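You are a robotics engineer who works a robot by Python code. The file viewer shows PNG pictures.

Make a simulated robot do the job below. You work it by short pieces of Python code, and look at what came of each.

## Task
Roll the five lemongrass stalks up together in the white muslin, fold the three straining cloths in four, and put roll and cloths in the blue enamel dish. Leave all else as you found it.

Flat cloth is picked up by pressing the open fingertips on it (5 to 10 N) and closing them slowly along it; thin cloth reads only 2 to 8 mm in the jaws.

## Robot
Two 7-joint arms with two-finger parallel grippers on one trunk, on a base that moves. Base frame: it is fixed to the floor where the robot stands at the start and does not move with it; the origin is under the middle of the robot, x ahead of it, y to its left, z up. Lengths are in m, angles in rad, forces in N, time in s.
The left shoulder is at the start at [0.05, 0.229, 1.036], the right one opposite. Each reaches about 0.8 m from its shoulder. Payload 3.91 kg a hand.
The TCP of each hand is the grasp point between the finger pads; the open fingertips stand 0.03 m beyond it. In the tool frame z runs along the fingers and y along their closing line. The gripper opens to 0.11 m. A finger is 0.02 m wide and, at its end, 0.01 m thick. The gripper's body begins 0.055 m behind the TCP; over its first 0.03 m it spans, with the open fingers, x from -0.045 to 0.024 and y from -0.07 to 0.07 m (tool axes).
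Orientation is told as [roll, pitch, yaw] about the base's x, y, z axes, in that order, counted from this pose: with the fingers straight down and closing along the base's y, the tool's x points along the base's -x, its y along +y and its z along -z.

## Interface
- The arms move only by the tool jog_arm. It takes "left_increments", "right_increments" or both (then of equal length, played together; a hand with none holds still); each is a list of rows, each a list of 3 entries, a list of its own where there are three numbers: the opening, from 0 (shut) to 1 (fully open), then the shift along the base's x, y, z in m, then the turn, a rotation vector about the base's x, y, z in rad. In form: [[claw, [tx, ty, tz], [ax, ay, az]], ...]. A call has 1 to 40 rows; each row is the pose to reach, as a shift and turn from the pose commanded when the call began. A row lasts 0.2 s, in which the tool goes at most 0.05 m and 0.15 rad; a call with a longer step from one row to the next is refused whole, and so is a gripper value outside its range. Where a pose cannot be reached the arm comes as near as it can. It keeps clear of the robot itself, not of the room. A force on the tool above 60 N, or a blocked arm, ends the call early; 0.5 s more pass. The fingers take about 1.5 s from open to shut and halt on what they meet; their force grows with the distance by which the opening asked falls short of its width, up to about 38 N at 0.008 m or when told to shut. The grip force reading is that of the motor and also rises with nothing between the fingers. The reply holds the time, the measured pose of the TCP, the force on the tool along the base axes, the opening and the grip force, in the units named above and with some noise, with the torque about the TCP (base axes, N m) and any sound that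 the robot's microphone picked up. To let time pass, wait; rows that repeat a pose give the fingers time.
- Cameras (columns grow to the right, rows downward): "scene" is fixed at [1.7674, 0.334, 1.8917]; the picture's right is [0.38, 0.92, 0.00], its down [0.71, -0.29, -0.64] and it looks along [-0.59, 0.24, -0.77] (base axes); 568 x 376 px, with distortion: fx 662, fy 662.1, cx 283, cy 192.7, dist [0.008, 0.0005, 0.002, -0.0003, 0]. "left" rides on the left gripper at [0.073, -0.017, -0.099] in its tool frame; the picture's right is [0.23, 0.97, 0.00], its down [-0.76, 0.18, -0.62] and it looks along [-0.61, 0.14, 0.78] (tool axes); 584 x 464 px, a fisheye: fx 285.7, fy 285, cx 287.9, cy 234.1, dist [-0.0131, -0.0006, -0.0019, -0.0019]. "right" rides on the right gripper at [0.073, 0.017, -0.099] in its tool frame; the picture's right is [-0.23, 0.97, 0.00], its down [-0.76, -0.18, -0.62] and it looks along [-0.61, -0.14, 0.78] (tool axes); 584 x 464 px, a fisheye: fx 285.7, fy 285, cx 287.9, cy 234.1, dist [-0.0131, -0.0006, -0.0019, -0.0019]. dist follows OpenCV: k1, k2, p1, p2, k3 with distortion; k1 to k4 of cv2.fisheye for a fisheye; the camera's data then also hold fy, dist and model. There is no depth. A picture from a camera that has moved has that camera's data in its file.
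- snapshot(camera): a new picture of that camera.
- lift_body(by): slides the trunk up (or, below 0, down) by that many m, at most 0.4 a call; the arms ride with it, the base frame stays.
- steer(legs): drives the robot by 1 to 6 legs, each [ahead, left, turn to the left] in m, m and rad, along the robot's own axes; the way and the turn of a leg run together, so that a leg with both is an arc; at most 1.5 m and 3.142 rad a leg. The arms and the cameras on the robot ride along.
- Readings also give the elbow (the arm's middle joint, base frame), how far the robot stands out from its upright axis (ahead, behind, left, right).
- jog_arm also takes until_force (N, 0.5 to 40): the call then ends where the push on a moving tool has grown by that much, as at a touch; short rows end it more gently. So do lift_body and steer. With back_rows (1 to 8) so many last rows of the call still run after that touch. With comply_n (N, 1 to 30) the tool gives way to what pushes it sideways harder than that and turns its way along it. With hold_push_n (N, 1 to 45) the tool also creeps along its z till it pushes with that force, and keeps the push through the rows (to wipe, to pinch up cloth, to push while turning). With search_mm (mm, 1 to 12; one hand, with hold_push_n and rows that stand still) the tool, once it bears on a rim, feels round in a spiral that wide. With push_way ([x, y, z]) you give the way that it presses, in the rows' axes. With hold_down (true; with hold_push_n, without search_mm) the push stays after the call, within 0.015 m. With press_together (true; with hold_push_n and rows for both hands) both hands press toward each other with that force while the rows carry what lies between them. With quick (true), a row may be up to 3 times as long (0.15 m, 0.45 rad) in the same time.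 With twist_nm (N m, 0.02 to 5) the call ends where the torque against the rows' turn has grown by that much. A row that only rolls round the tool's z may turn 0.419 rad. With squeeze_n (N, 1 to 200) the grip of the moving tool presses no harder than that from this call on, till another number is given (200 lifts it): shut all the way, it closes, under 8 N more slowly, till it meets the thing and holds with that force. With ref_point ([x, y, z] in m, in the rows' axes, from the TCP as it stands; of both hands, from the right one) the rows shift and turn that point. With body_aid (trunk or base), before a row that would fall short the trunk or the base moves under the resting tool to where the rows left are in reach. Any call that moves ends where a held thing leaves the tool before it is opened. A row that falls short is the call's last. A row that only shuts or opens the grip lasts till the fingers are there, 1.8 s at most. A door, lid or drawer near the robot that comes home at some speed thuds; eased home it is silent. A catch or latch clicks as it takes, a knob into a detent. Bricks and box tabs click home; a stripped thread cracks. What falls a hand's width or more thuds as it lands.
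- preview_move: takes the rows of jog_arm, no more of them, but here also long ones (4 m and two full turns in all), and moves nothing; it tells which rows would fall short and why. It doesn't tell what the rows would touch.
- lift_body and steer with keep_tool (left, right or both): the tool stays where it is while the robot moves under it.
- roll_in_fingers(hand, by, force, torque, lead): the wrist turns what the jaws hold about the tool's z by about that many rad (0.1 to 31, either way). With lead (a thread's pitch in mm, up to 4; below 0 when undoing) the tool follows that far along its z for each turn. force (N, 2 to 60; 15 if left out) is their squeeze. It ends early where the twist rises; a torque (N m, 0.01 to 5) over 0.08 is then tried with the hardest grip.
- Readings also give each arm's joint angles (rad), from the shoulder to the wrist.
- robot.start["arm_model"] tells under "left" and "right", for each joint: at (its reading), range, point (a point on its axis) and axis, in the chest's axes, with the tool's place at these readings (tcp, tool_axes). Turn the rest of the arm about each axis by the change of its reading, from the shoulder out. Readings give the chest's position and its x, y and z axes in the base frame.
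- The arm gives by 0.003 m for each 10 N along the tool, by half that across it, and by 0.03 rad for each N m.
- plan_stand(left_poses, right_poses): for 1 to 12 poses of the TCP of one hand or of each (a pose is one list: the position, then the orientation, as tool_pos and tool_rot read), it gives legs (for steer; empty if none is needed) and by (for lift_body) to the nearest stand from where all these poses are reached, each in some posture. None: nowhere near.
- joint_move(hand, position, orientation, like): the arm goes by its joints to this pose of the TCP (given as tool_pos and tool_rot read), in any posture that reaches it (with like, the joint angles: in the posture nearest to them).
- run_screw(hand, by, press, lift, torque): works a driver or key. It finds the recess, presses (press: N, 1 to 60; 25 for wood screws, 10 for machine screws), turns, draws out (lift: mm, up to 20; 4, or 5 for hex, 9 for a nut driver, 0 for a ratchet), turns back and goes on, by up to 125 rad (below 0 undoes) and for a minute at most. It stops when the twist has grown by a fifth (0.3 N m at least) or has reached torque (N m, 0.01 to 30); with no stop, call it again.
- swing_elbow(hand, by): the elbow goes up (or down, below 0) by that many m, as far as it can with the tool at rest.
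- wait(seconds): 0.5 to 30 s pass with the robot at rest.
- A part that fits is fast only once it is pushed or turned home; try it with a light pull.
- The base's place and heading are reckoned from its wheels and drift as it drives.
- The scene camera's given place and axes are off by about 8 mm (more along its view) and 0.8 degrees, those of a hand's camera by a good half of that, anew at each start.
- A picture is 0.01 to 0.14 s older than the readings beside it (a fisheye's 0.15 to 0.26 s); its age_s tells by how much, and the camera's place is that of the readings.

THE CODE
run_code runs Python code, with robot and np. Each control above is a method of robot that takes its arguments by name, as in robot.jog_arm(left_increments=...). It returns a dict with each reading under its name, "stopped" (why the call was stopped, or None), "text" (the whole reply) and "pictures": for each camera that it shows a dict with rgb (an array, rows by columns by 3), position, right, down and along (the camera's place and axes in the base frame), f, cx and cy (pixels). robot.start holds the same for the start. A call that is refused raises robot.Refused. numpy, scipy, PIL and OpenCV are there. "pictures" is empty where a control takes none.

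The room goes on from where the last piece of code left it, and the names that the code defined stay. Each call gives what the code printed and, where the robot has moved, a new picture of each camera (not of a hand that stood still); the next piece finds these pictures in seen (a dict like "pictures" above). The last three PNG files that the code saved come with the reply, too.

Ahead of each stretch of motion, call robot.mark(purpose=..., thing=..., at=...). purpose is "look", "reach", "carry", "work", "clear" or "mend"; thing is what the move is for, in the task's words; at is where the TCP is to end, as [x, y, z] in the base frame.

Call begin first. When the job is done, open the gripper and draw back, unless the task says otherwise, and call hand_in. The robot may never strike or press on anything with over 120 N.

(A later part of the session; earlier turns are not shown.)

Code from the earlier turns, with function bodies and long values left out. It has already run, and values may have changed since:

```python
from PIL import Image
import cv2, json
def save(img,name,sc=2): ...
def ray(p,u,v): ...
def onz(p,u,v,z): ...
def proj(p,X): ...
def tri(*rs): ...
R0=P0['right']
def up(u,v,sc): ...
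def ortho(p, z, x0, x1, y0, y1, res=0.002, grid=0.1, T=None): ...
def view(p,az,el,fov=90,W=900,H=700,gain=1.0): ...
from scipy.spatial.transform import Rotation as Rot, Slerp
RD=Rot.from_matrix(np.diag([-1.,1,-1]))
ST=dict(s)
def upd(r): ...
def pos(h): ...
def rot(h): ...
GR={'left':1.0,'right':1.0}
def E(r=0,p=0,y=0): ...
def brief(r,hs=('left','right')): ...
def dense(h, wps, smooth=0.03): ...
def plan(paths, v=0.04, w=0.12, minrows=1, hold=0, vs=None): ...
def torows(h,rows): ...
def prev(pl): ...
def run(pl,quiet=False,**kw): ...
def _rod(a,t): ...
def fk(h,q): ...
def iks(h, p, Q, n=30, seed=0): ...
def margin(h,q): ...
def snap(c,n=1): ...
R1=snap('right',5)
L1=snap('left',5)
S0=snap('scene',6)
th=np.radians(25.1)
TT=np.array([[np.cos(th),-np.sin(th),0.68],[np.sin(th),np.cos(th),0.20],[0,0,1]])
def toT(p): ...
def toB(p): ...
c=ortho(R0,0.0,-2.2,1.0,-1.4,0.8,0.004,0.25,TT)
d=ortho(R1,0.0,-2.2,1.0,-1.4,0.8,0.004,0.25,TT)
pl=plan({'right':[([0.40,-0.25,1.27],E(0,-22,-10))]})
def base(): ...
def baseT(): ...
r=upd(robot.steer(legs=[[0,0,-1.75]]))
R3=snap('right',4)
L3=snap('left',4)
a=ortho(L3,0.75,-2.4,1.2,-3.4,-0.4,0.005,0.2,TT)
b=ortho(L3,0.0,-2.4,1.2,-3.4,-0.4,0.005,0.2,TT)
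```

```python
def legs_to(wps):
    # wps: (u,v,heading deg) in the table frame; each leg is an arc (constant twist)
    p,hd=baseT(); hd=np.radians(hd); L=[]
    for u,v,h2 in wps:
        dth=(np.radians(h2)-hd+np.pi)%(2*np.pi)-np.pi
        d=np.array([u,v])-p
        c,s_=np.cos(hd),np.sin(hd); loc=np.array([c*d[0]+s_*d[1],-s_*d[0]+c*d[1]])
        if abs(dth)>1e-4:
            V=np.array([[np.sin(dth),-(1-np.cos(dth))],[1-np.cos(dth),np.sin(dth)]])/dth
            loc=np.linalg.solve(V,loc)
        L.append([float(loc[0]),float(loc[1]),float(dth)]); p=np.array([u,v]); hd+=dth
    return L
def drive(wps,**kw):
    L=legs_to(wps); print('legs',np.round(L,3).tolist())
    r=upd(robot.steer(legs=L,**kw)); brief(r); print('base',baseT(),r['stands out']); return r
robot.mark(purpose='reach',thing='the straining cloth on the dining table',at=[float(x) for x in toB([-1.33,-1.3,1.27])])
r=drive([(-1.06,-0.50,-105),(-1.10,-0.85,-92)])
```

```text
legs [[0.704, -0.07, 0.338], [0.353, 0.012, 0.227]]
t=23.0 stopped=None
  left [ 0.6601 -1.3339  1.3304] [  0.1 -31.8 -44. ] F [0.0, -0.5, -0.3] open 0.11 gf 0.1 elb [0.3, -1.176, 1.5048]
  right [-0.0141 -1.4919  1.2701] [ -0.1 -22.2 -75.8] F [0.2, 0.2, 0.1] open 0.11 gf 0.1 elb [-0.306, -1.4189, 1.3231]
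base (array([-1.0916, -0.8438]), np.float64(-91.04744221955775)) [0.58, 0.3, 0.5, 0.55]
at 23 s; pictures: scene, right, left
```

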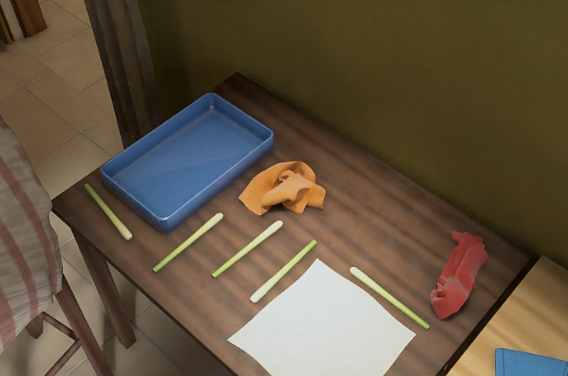

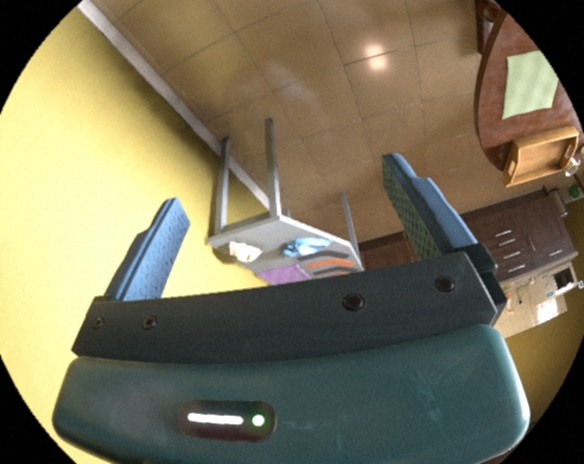

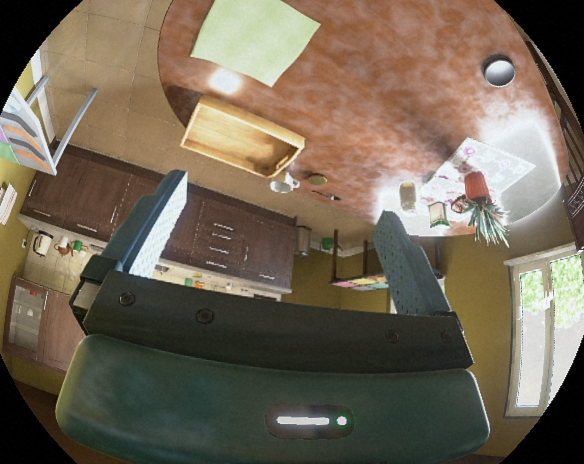

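```python
R4=snap('right',4);L4=snap('left',4)
for nm,a,b in [('far-left',(190.5,56),(502.5,120)),('far-right',(271,86.5),(551,107)),('near-right',(321,24),None)]:
    if b: X,e=tri(ray(L4,*a),ray(R4,*b));print(nm,toT(X),e)
a=ortho(L4,0.75,-1.1,-0.3,-2.3,-1.3,0.0012,0.1,TT);b=ortho(R4,0.75,-1.1,-0.3,-2.3,-1.3,0.0012,0.1,TT)
Image.fromarray(np.hstack([a,b])).save('a.png')
a=ortho(L4,0.0,-2.4,2.4,-4.6,-1.0,0.006,0.25,TT);b=ortho(R4,0.0,-2.4,2.4,-4.6,-1.0,0.006,0.25,TT)
Image.fromarray(np.hstack([a,b])).save('b.png')
Image.fromarray(view(L4,-25,-18,70,1400,800,1.2)).save('c.png')
```

```text
far-left [-0.7841 -1.8066  0.7443] [0.00795153923036672, 0.007951539230367125]
far-right [-0.542  -1.789   0.7442] [0.007777507636059869, 0.0077775076360599256]
at 23 s; pictures: a.png, b.png, c.png
```

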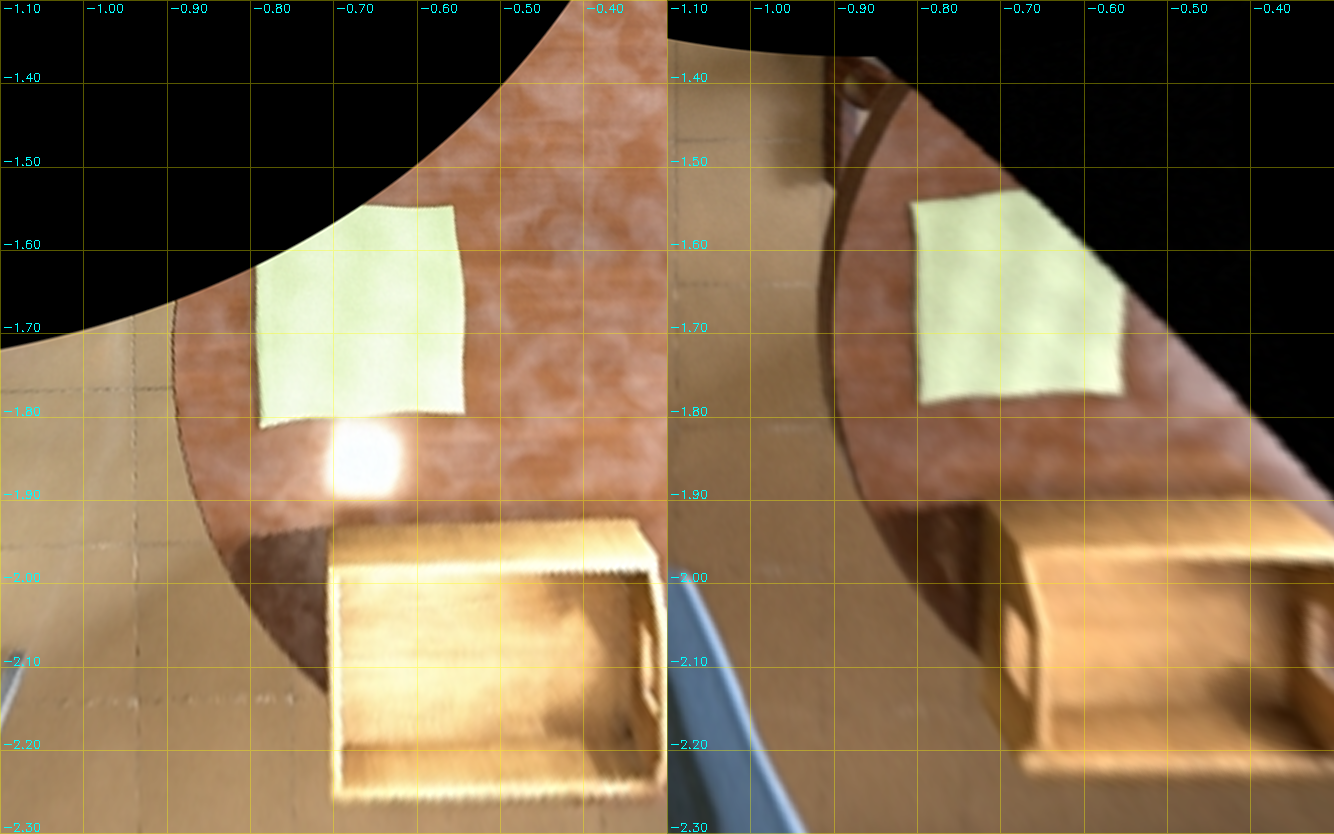

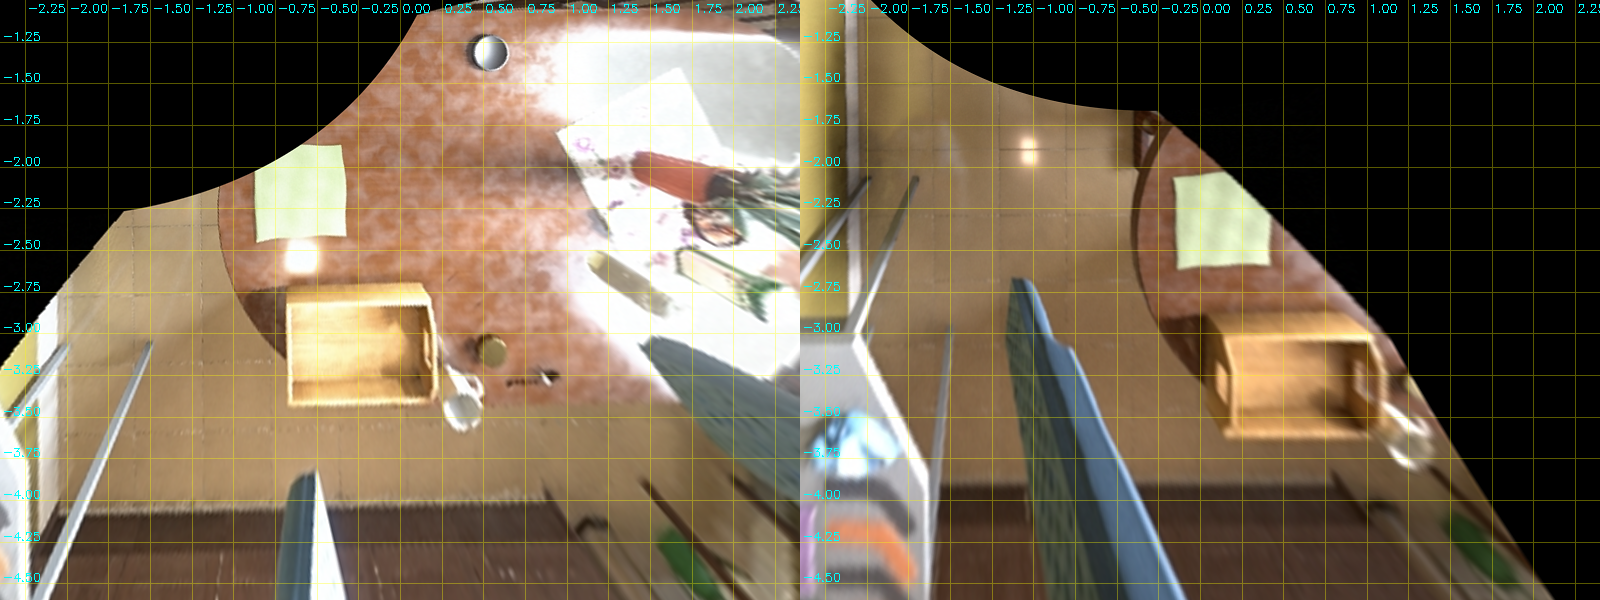

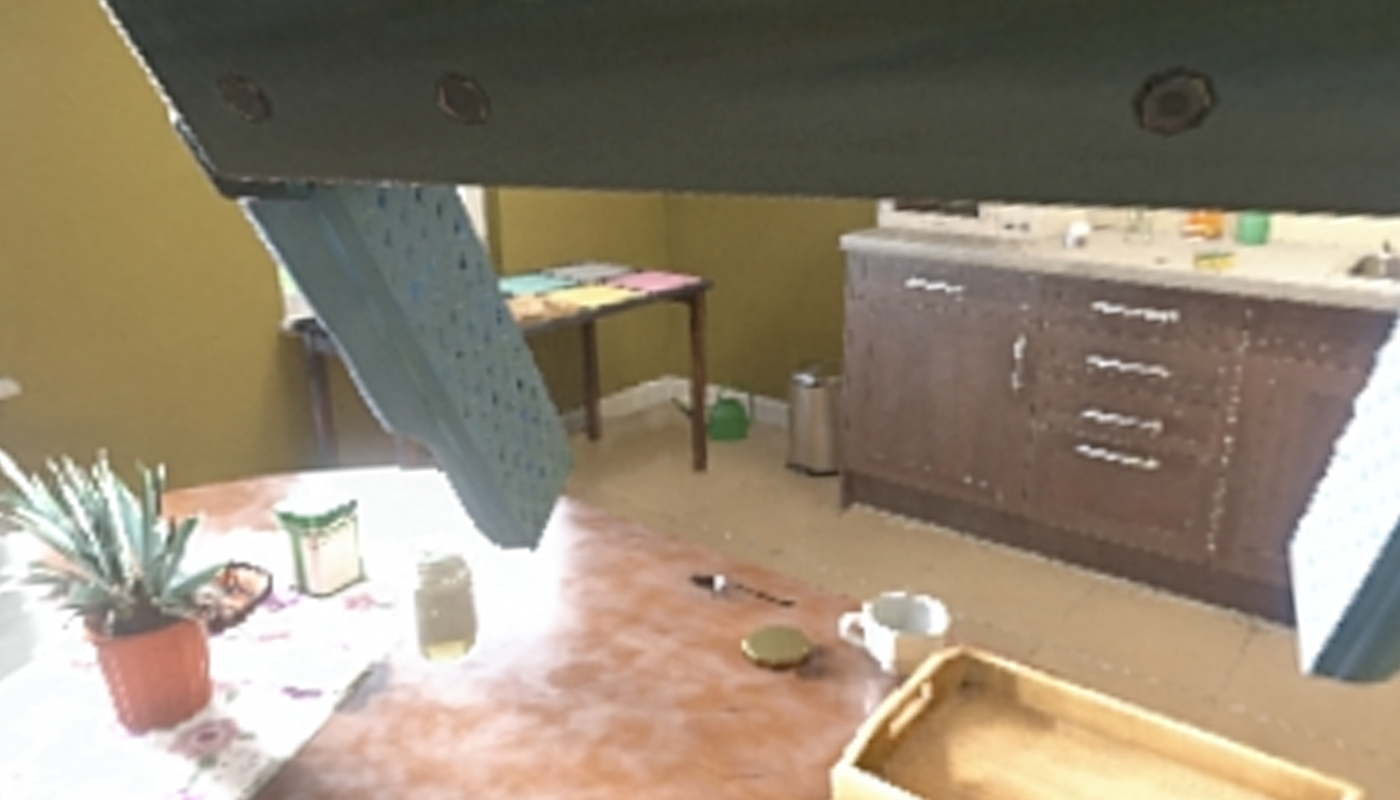

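```python
robot.mark(purpose='reach',thing='the straining cloth on the dining table',at=[float(x) for x in toB([-0.8,-1.56,1.3])])
r=drive([(-1.25,-1.33,-70),(-1.26,-1.67,0)])
def chestR(): return Rot.from_matrix(np.array(ST['chest axes']).T)
def toC(p,Q):
    C=chestR(); return C.inv().apply(np.array(p)-ST['chest position']),C.inv()*Q
for h,p,Q in [('left',[.45,.11,-.33],E(y=-90)),('right',[.45,-.11,-.33],E(y=90)),('left',[.45,.11,-.05],E(y=-90)),('left',[.48,.15,-.2],E(y=-90))]:
    print(h,p,Q.as_euler('xyz',degrees=True))
    for q in iks(h,np.array(p),Q,14): print('   ',q.round(2),'m %.2f'%margin(h,q),'elbow',fk(h,q)[2][3].round(2))
print(ST['left_joint angles'],ST['right_joint angles'])
```

```text
legs [[0.456, -0.238, 0.367], [0.199, -0.303, 1.222]]
t=29.1 stopped=None
  left [ 0.5363 -1.2229  1.3308] [  0.1 -31.9  48. ] F [0.3, 0.2, -0.3] open 0.11 gf 0.0 elb [0.3909, -1.5879, 1.5051]
  right [ 0.7164 -1.8918  1.2704] [ -0.2 -22.3  16.1] F [-0.3, 0.0, 0.5] open 0.11 gf 0.0 elb [0.654, -2.1861, 1.3231]
  # cut short: leg 2
base (array([-1.258 , -1.6696]), np.float64(1.084171237478622)) [0.58, 0.3, 0.5, 0.55]
left [0.45, 0.11, -0.33] [  0.   0. -90.]
    [ 1.3   0.54 -1.66  1.67  1.31 -1.37 -0.41] m 0.64 elbow [ 0.32  0.37 -0.08]
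    [ 1.26  0.54 -1.6   1.67 -1.86  1.41  2.72] m 0.28 elbow [ 0.31  0.37 -0.09]
right [0.45, -0.11, -0.33] [ 0.  0. 90.]
    [ 1.3   0.54 -1.66  1.66  1.31 -1.37 -0.41] m 0.64 elbow [ 0.32 -0.37 -0.08]
    [ 1.26  0.54 -1.6   1.67 -1.86  1.41  2.72] m 0.28 elbow [ 0.31 -0.37 -0.09]
left [0.45, 0.11, -0.05] [  0.   0. -90.]
    [ 2.03  0.53 -1.73  1.67  1.97 -1.61 -0.46] m 0.39 elbow [0.3  0.37 0.12]
    [ 2.18  0.5  -1.94  1.67 -1.05  1.49  2.62] m 0.39 elbow [0.28 0.36 0.16]
left [0.48, 0.15, -0.2] [  0.   0. -90.]
    [ 1.65  0.63 -1.71  1.68  1.63 -1.47 -0.53] m 0.54 elbow [0.31 0.4  0.02]
    [ 1.73  0.62 -1.81  1.68 -1.46  1.41  2.6 ] m 0.40 elbow [0.31 0.39 0.04]
[2.506, -0.255, 2.166, 1.482, -2.18, -1.0, -0.613] [1.864, 1.037, -1.246, 2.126, -1.51, 1.866, -1.897]
at 29 s; pictures: scene, right, left
```

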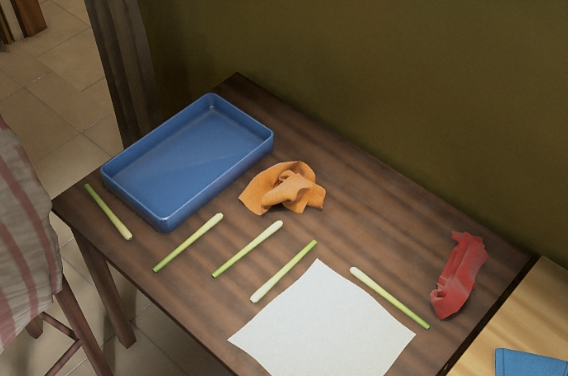

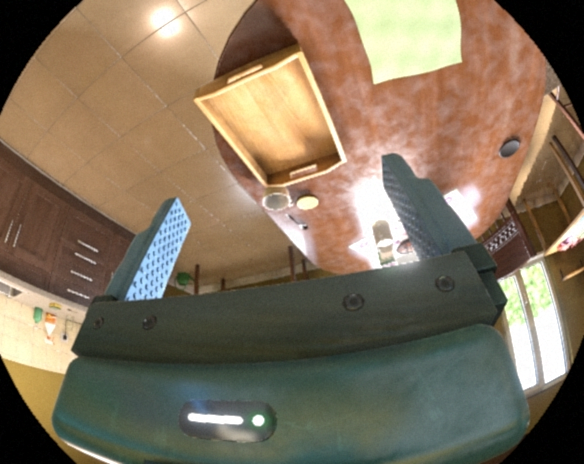

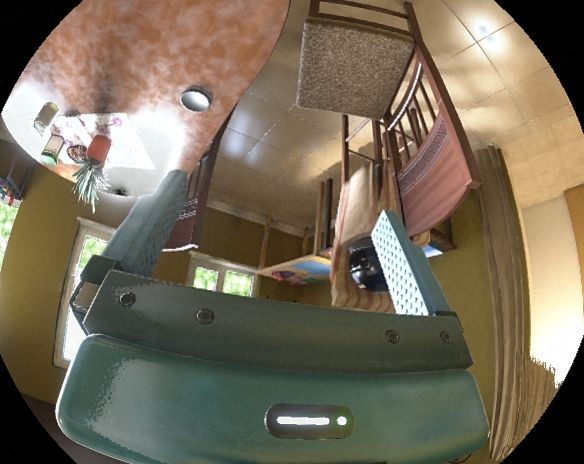

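```python
print(r['text'])
R5=snap('right',4);L5=snap('left',4)
a=ortho(R5,0.0,-1.6,2.4,-4.2,0.6,0.006,0.25,TT);b=ortho(L5,0.0,-1.6,2.4,-4.2,0.6,0.006,0.25,TT)
Image.fromarray(np.hstack([a,b])).save('a.png')
Image.fromarray(view(L5,55,-25,90,1400,900,1.3)).save('b.png')
Image.fromarray(view(R5,5,-25,90,1400,900,1.3)).save('c.png')
```

```text
clock: 29.1
left_tool_pos: [0.5363, -1.2229, 1.3308]
left_tool_rot: [0.002, -0.557, 0.838]
left_ft_force: [0.3, 0.2, -0.3]
left_torque: [-0.01, 0.03, 0.0]
left_opening: 0.11
left_finger_force: 0.0
left_joint angles: [2.506, -0.255, 2.166, 1.482, -2.18, -1.0, -0.613]
left_elbow: [0.3909, -1.5879, 1.5051]
right_tool_pos: [0.7164, -1.8918, 1.2704]
right_tool_rot: [-0.004, -0.389, 0.281]
right_ft_force: [-0.3, 0.0, 0.5]
right_torque: [-0.01, -0.02, 0.0]
right_opening: 0.11
right_finger_force: 0.0
right_joint angles: [1.864, 1.037, -1.246, 2.126, -1.51, 1.866, -1.897]
right_elbow: [0.654, -2.1861, 1.3231]
trunk travel left (down, up): [-0.487, 0.016]
robot x, y, heading: [0.2491, -1.8456, 0.457]
stands out: [0.58, 0.3, 0.5, 0.55]
chest position: [0.2478, -1.842, 1.2666]
chest axes: [[0.8991, 0.4378, 0.0003], [-0.4378, 0.8991, -0.0004], [-0.0004, 0.0003, 1.0]]
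cut short: leg 2
at 29 s; pictures: a.png, b.png, c.png
```

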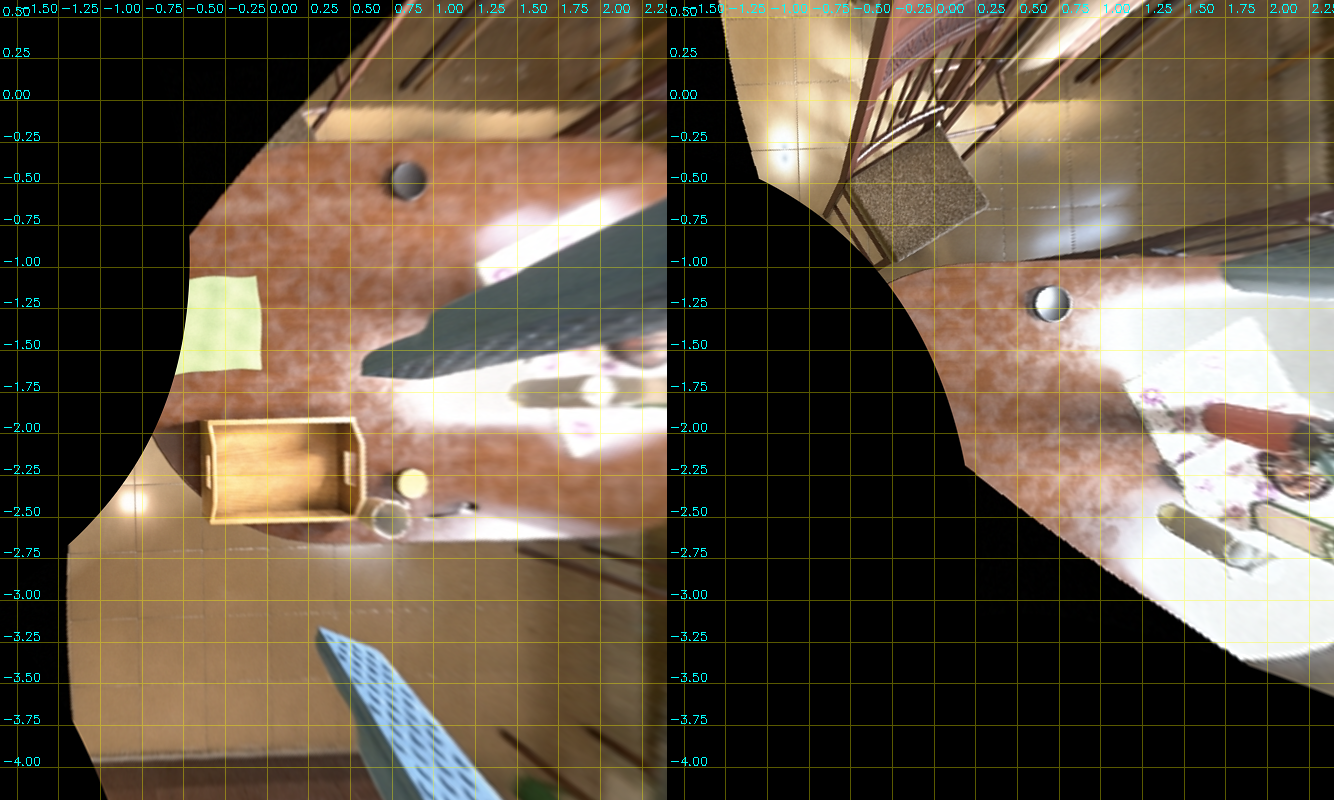

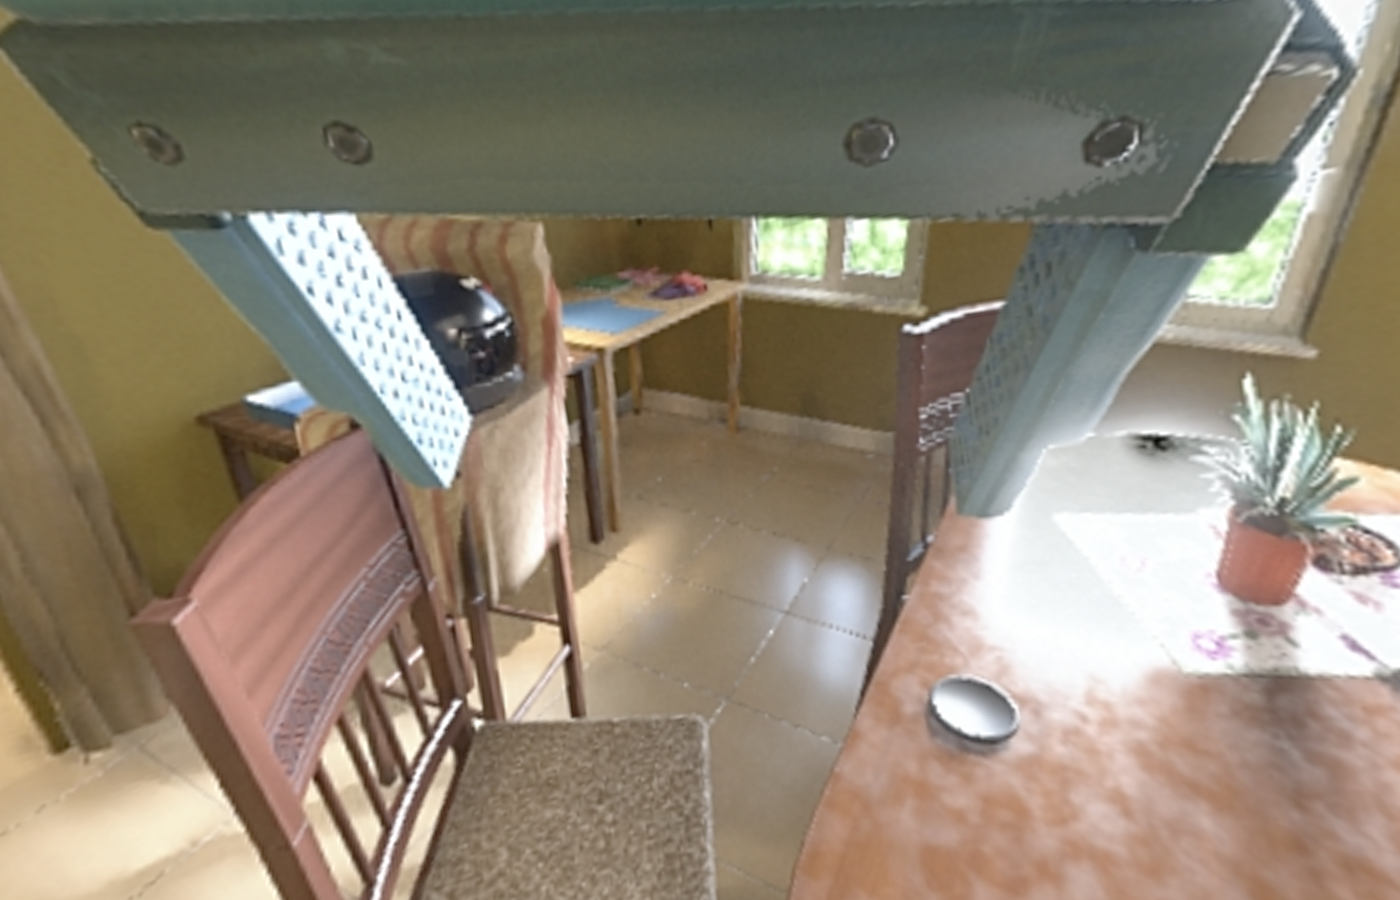

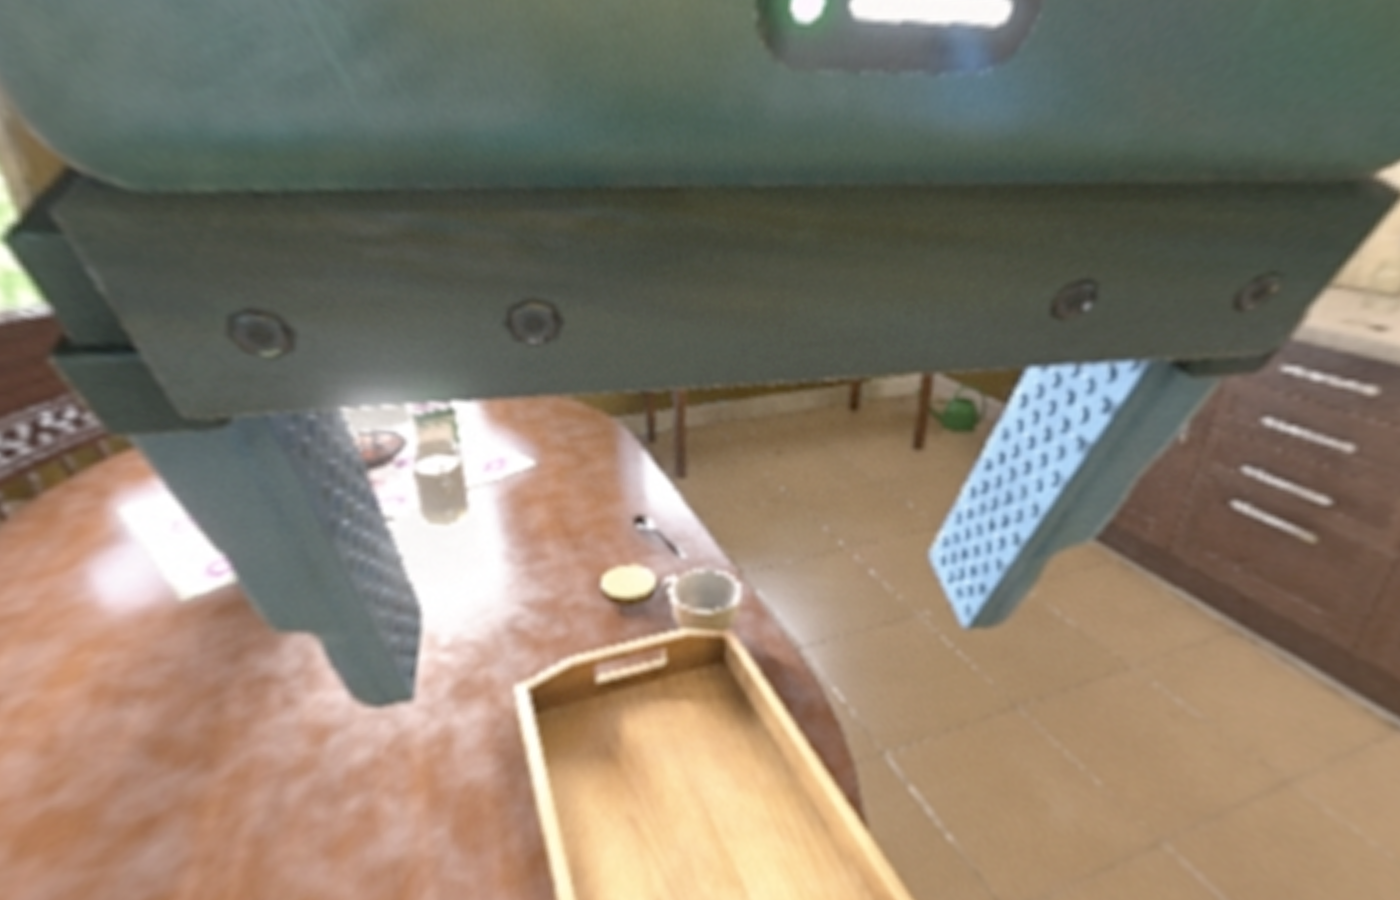

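```python
RZ=Rot.from_euler('z',th)
def ET(r=0,p=0,y=0): return RZ*E(r,p,y)
def posT(h): return toT(pos(h))
def rotT(h): return (RZ.inv()*rot(h)).as_euler('xyz',degrees=True)
def mark(purpose,thing,atT): robot.mark(purpose=purpose,thing=thing,at=[round(float(x),3) for x in toB(atT)])
def jm(h,pT,Q,like):
    try:
        r=upd(robot.joint_move(hand=h,position=[float(x) for x in toB(pT)],orientation=[float(x) for x in Q.as_euler('xyz')],like=[float(x) for x in like]))
        brief(r,[h]);print(r[h+'_joint angles'],posT(h));return r
    except robot.Refused as e:
        print('refused',e);return None
mark('reach','the green straining cloth',[-0.79,-1.53,1.12])
r=jm('left',[-0.79,-1.53,1.12],ET(y=-90),[1.75,0.6,-1.7,1.68,1.7,-1.5,-0.5])
```

```text
t=36.2 stopped=None
  left [ 0.6135 -1.5212  1.1202] [  0.    0.  -64.9] F [-0.1, 0.0, -0.3] open 0.11 gf 0.0 elb [0.3608, -1.3569, 1.312]
[1.751, 0.597, -1.669, 1.7, 1.717, -1.555, -0.492] [-0.7904 -1.5305  1.1202]
at 36 s; pictures: scene, left
```

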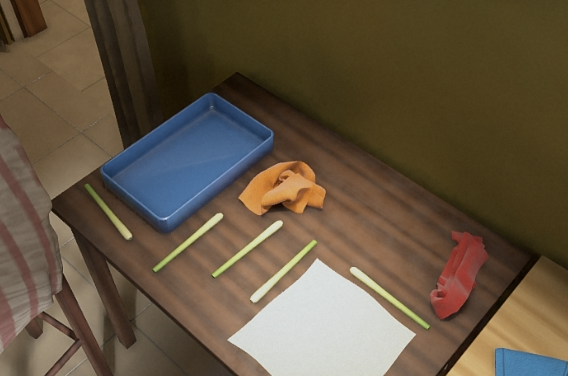

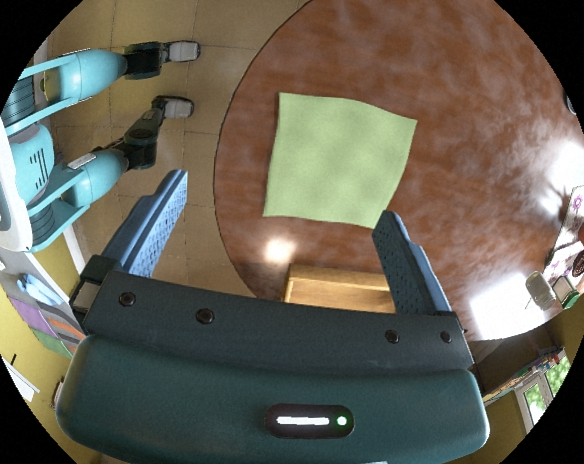

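```python
L6=snap('left',3)
mark('reach','the green straining cloth',[-0.79,-1.81,0.93])
r=jm('right',[-0.79,-1.81,1.12],ET(y=90),[1.75,0.6,-1.7,1.68,1.7,-1.5,-0.5])
if r is not None:
    R6=snap('right',3)
    r=upd(robot.lift_body(by=-0.19));brief(r);print(r['stands out'],r['chest position'])
    R7=snap('right',3);L7=snap('left',3)
```

```text
t=41.2 stopped=None
  right [ 0.7328 -1.775   1.1195] [  0.2   0.1 115.1] F [-0.5, 0.1, 0.3] open 0.11 gf 0.1 elb [0.6971, -2.0732, 1.316]
[1.778, 0.66, -1.707, 1.735, 1.733, -1.539, -0.494] [-0.79   -1.8109  1.1195]
t=44.0 stopped=None
  left [ 0.6136 -1.5208  0.9311] [  0.1   0.  -64.9] F [-0.1, 0.0, 0.2] open 0.11 gf 0.0 elb [0.361, -1.3571, 1.1221]
  right [ 0.7331 -1.7743  0.9307] [  0.1   0.1 115.2] F [-0.1, 0.0, 0.4] open 0.11 gf 0.1 elb [0.697, -2.0721, 1.129]
[0.54, 0.3, 0.45, 0.47] [0.2487, -1.8425, 1.0766]
at 44 s; pictures: scene, right, left
```

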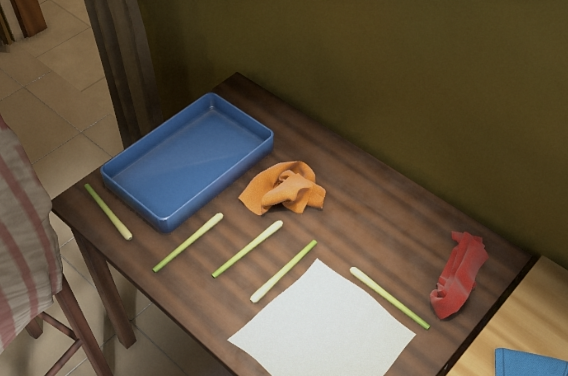

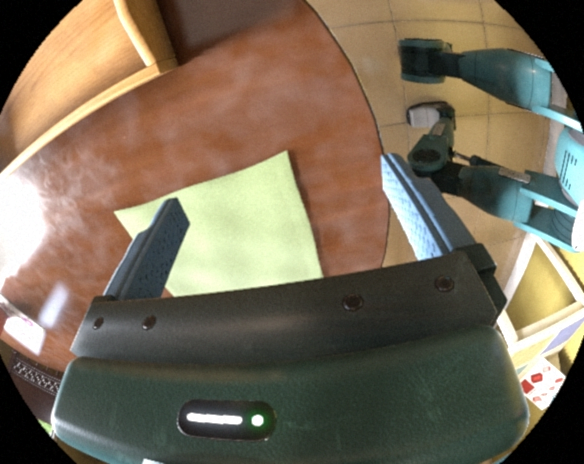

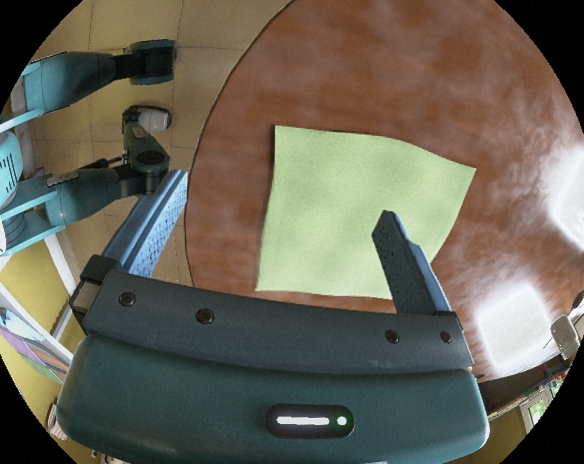

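```python
def crop(p,u,v,r=20,sc=10):
    im=cv2.getRectSubPix(p['rgb'],(2*r+1,2*r+1),(float(u),float(v)))
    im=cv2.resize(im,None,fx=sc,fy=sc,interpolation=cv2.INTER_CUBIC)
    c=int((r+.5)*sc); cv2.drawMarker(im,(c,c),(255,0,0),cv2.MARKER_CROSS,14,1); return im
def subpix(p,u,v,w=4):
    g=cv2.cvtColor(p['rgb'],cv2.COLOR_RGB2GRAY)
    return cv2.cornerSubPix(g,np.array([[[u,v]]],np.float32),(w,w),(-1,-1),(3,40,0.01))[0,0].astype(float)
Image.fromarray(R6['rgb']).resize((1168,928),Image.BICUBIC).save('a.png')
obs={'nl':[(L6,279,93),(L7,275,125.5)],'fl':[(L6,417,120),(L7,476,169)],'nr':[(L6,263,216),(L7,256,290),(R7,287,151)],'fr':[(R7,114,212)]}
ims=[]
for k,o in obs.items():
    obs[k]=[(p,*subpix(p,u,v)) for p,u,v in o]
    ims+=[crop(*x,r=12) for x in obs[k]]
    if len(o)>1:
        X,e=tri(*[ray(*x) for x in obs[k]]);print(k,toT(X),np.round(e,4))
    print([toT(onz(*x,0.75)) for x in obs[k]])
Image.fromarray(np.vstack([np.hstack(ims[:4]),np.hstack(ims[4:8])])).save('b.png')
```

```text
nl [-0.8016 -1.5377  0.7602] [0.001 0.001]
[array([-0.8025, -1.5396,  0.75  ]), array([-0.8003, -1.5406,  0.75  ])]
fl [-0.568  -1.5141  0.7687] [0.0004 0.0004]
[array([-0.5582, -1.5169,  0.75  ]), array([-0.5508, -1.5178,  0.75  ])]
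nr [-0.7822 -1.7802  0.7593] [0.0016 0.0013 0.0004]
[array([-0.7833, -1.7862,  0.75  ]), array([-0.7801, -1.7919,  0.75  ]), array([-0.781 , -1.7768,  0.75  ])]
[array([-0.5371, -1.7592,  0.75  ])]
at 44 s; pictures: a.png, b.png
```

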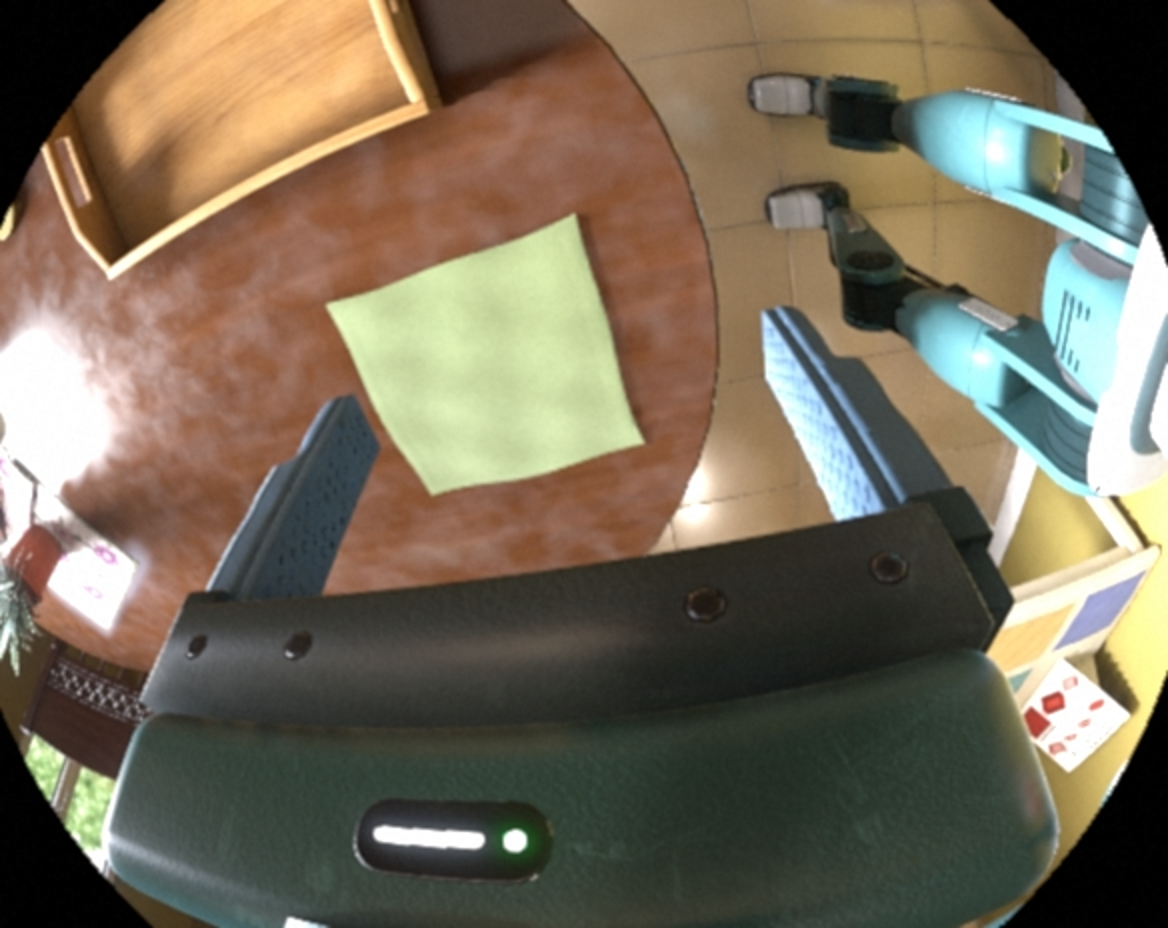

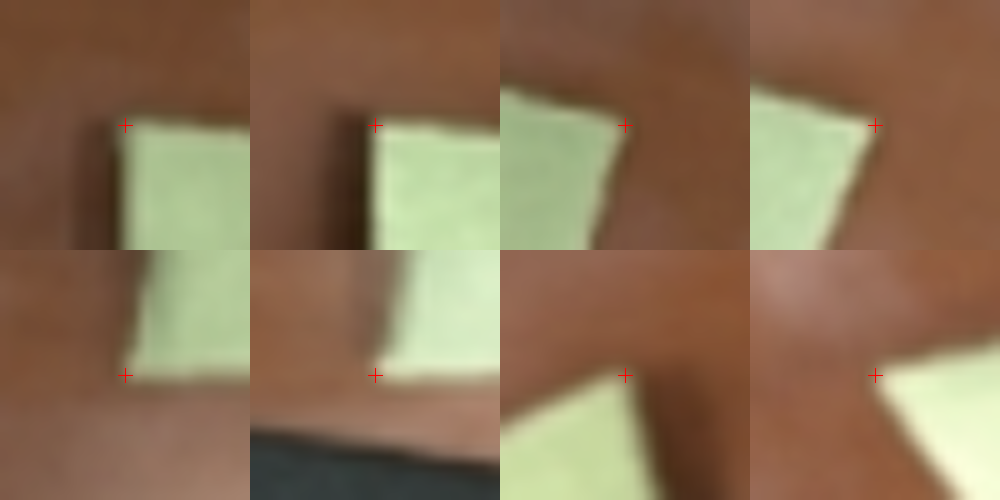

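```python
def go(paths,check=True,v=0.04,w=0.12,vs=None,hold=0,minrows=1,quiet=False,**kw):
    # paths in the table frame: {hand:[(posT|None, Q|None, grip|None),...]}
    pb={h:[((None if x[0] is None else toB(x[0])),)+tuple(x[1:]) for x in wp] for h,wp in paths.items()}
    pl=plan(pb,v=v,w=w,vs=vs,hold=hold,minrows=minrows)
    if check:
        n=len(next(iter(pl.values()))); idx=np.unique(np.linspace(0,n-1,min(n,40)).round().astype(int))
        t=robot.preview_move(**{h+'_increments':torows(h,[rw[i] for i in idx]) for h,rw in pl.items()})['text']
        if 'every row is in reach' not in t:
            print('NOT RUN:',t); raise RuntimeError('preview')
    r=run(pl,quiet=True,**kw)
    if not quiet: rep(r,list(paths))
    return r
def rep(r,hs=('left','right')):
    print('t=%.1f stopped=%s'%(r['clock'],r['stopped']))
    for h in hs: print('  %s'%h,posT(h),rotT(h).round(1),'F',r[h+'_ft_force'],'open',r[h+'_opening'],'gf',r[h+'_finger_force'])
    for l in r['text'].split('\n'):
        if not any(l.startswith(k) for k in('clock','left_','right_','trunk','robot x','stands','chest','left joints allow','right joints allow')) and l.strip(): print('  #',l)
def touch(hs,depth=0.03,f=3.0,step=0.004):
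    n=int(np.ceil(depth/step))
    r=upd(robot.jog_arm(**{h+'_increments':[[GR[h],[0,0,-depth*(i+1)/n],[0,0,0]] for i in range(n)] for h in hs},until_force=f)); rep(r,hs); return r
nl=np.array([-0.8016,-1.5377]);nr=np.array([-0.782,-1.780])
e=(nl-nr)/np.linalg.norm(nl-nr); n_=np.array([e[1],-e[0]]); ang=np.degrees(np.arctan2(n_[1],n_[0]));print(ang)
pL=nl-e*0.015+n_*0.026; pR=nr+e*0.015+n_*0.026
mark('reach','the green straining cloth',[*pL,0.79])
r=go({'left':[([*pL,0.84],ET(y=-90+ang),0.33),([*pL,0.806],None,0.33)],'right':[([*pR,0.84],ET(y=90+ang),0.33),([*pR,0.806],None,0.33)]},vs=[0.02,0.015])
r=touch(['left','right'],0.03)
```

```text
4.624669554627899
t=46.2 stopped=None
  left [-0.7742 -1.5503  0.8045] [ -0.2   0.3 -85.3] F [-0.1, 0.0, -0.2] open 0.0367 gf 0.3
  right [-0.7581 -1.7624  0.8055] [-0.2 -0.2 94.3] F [0.0, 0.4, 0.5] open 0.0367 gf 0.1
t=47.7 stopped=stopped in row 5 (left hand): the force on the tool changed by as much as was asked; the commanded pose now lies on the row's line, as far along as the tool got
  left [-0.7746 -1.551   0.7933] [ -0.1   0.3 -85.3] F [-0.1, 0.2, 0.4] open 0.0367 gf 0.1
  right [-0.7576 -1.7629  0.794 ] [-0.3 -0.2 94.3] F [-0.4, -0.1, 0.2] open 0.0367 gf 0.1
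  # stopped in row 5 (left hand): the force on the tool changed by as much as was asked; the commanded pose now lies on the row's line, as far along as the tool got
at 48 s; pictures: scene, right, left
```

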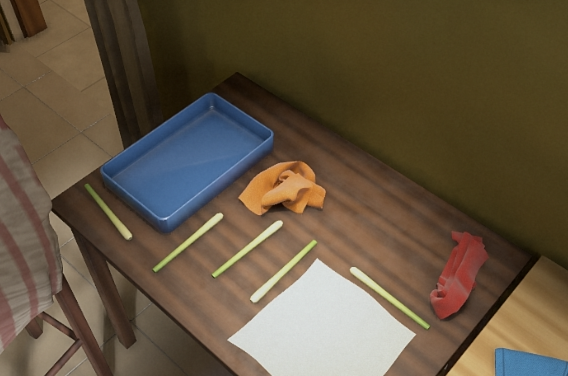

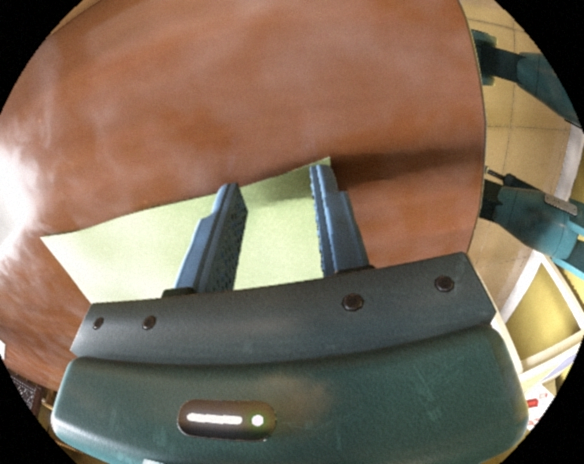

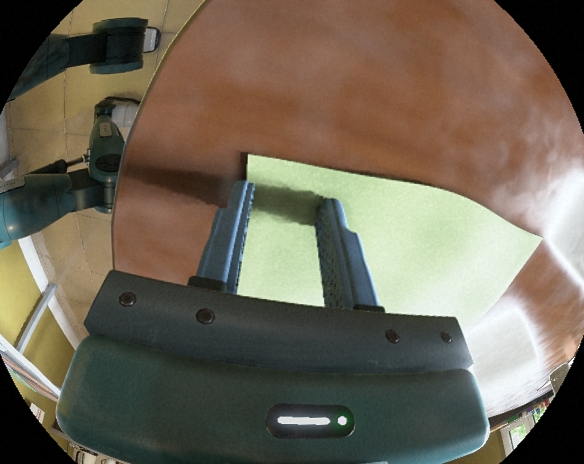

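```python
def toolM(h): return (rot(h)*RD).as_matrix()
def tips(h,op=None):
    op=ST[h+'_opening'] if op is None else op
    out=[]
    for sg in(-1,1):
        out.append(np.array([[x,sg*(op/2+y),0.03] for x,y in[(-.01,0),(.01,0),(.01,.01),(-.01,.01)]])@toolM(h).T+pos(h))
    return out
def zoom(p,u0,u1,v0,v1,sc=4,polys=(),pts=(),gain=1.0):
    im=cv2.resize(p['rgb'][v0:v1,u0:u1],None,fx=sc,fy=sc,interpolation=cv2.INTER_CUBIC)
    if gain!=1: im=(255*(im/255.)**(1/gain)).astype(np.uint8)
    im=np.ascontiguousarray(im)
    f=lambda uv:((uv-[u0,v0]+.5)*sc-.5).round().astype(np.int32)
    for P in polys: cv2.polylines(im,[f(proj(p,P))],True,(255,0,0),1)
    for P in pts: cv2.drawMarker(im,tuple(int(x) for x in f(proj(p,np.array(P)))),(255,0,255),cv2.MARKER_CROSS,12,1)
    st=20 if sc>=3 else 50
    for u in range((u0//st+1)*st,u1,st): x=int((u-u0+.5)*sc); cv2.line(im,(x,0),(x,6),(0,255,255),1); cv2.putText(im,str(u),(x-12,18),0,.38,(0,255,255),1)
    for v in range((v0//st+1)*st,v1,st): y=int((v-v0+.5)*sc); cv2.line(im,(0,y),(6,y),(0,255,255),1); cv2.putText(im,str(v),(8,y+4),0,.38,(0,255,255),1)
    return im
L8=snap('left',3);R8=snap('right',3)
Image.fromarray(np.hstack([zoom(L8,200,380,130,290,4,tips('left'),[toB([*nl,0.761])]),zoom(R8,190,370,130,290,4,tips('right'),[toB([*nr,0.761])])])).save('a.png')
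```

```text
at 48 s; pictures: a.png
```

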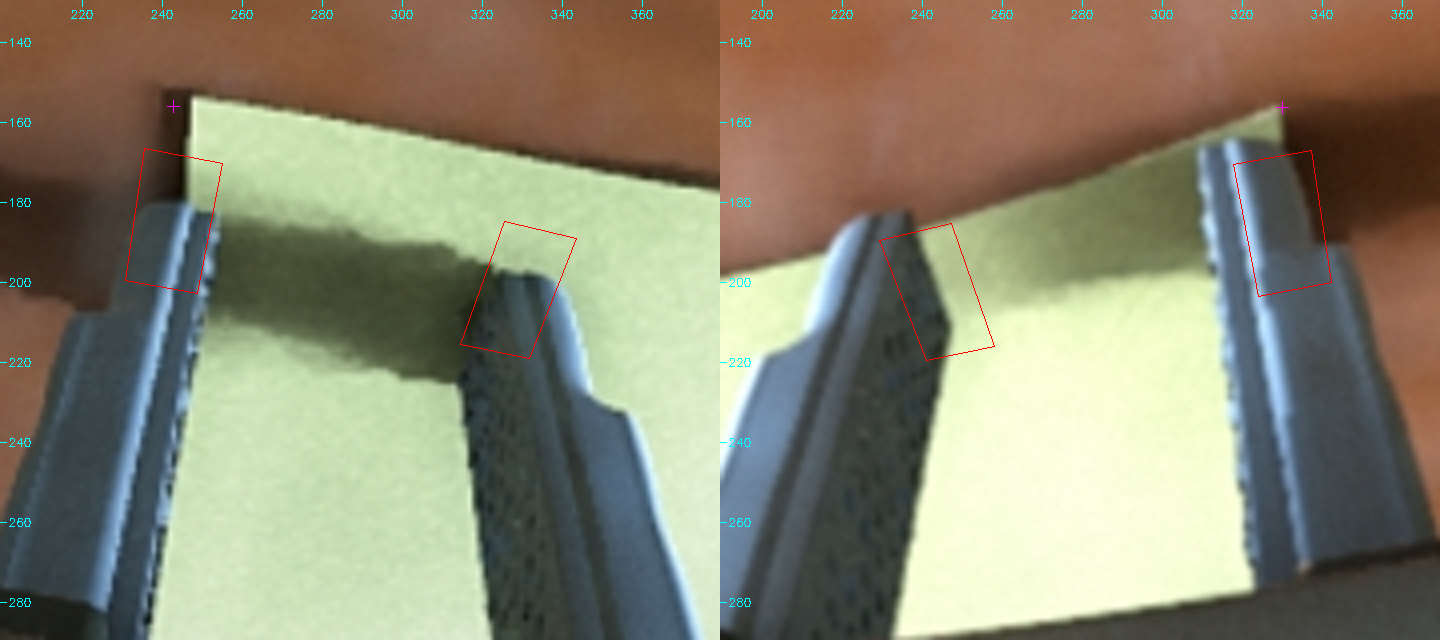

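```python
Image.fromarray(np.vstack([np.hstack([zoom(L7,150,220,150,230,8,gain=1.5),zoom(L7,350,420,185,265,8,gain=1.5)]),np.hstack([zoom(R7,145,215,175,255,8,gain=1.5),zoom(R7,360,430,135,215,8,gain=1.5)])])).save('a.png')
```

```text
at 48 s; pictures: a.png
```

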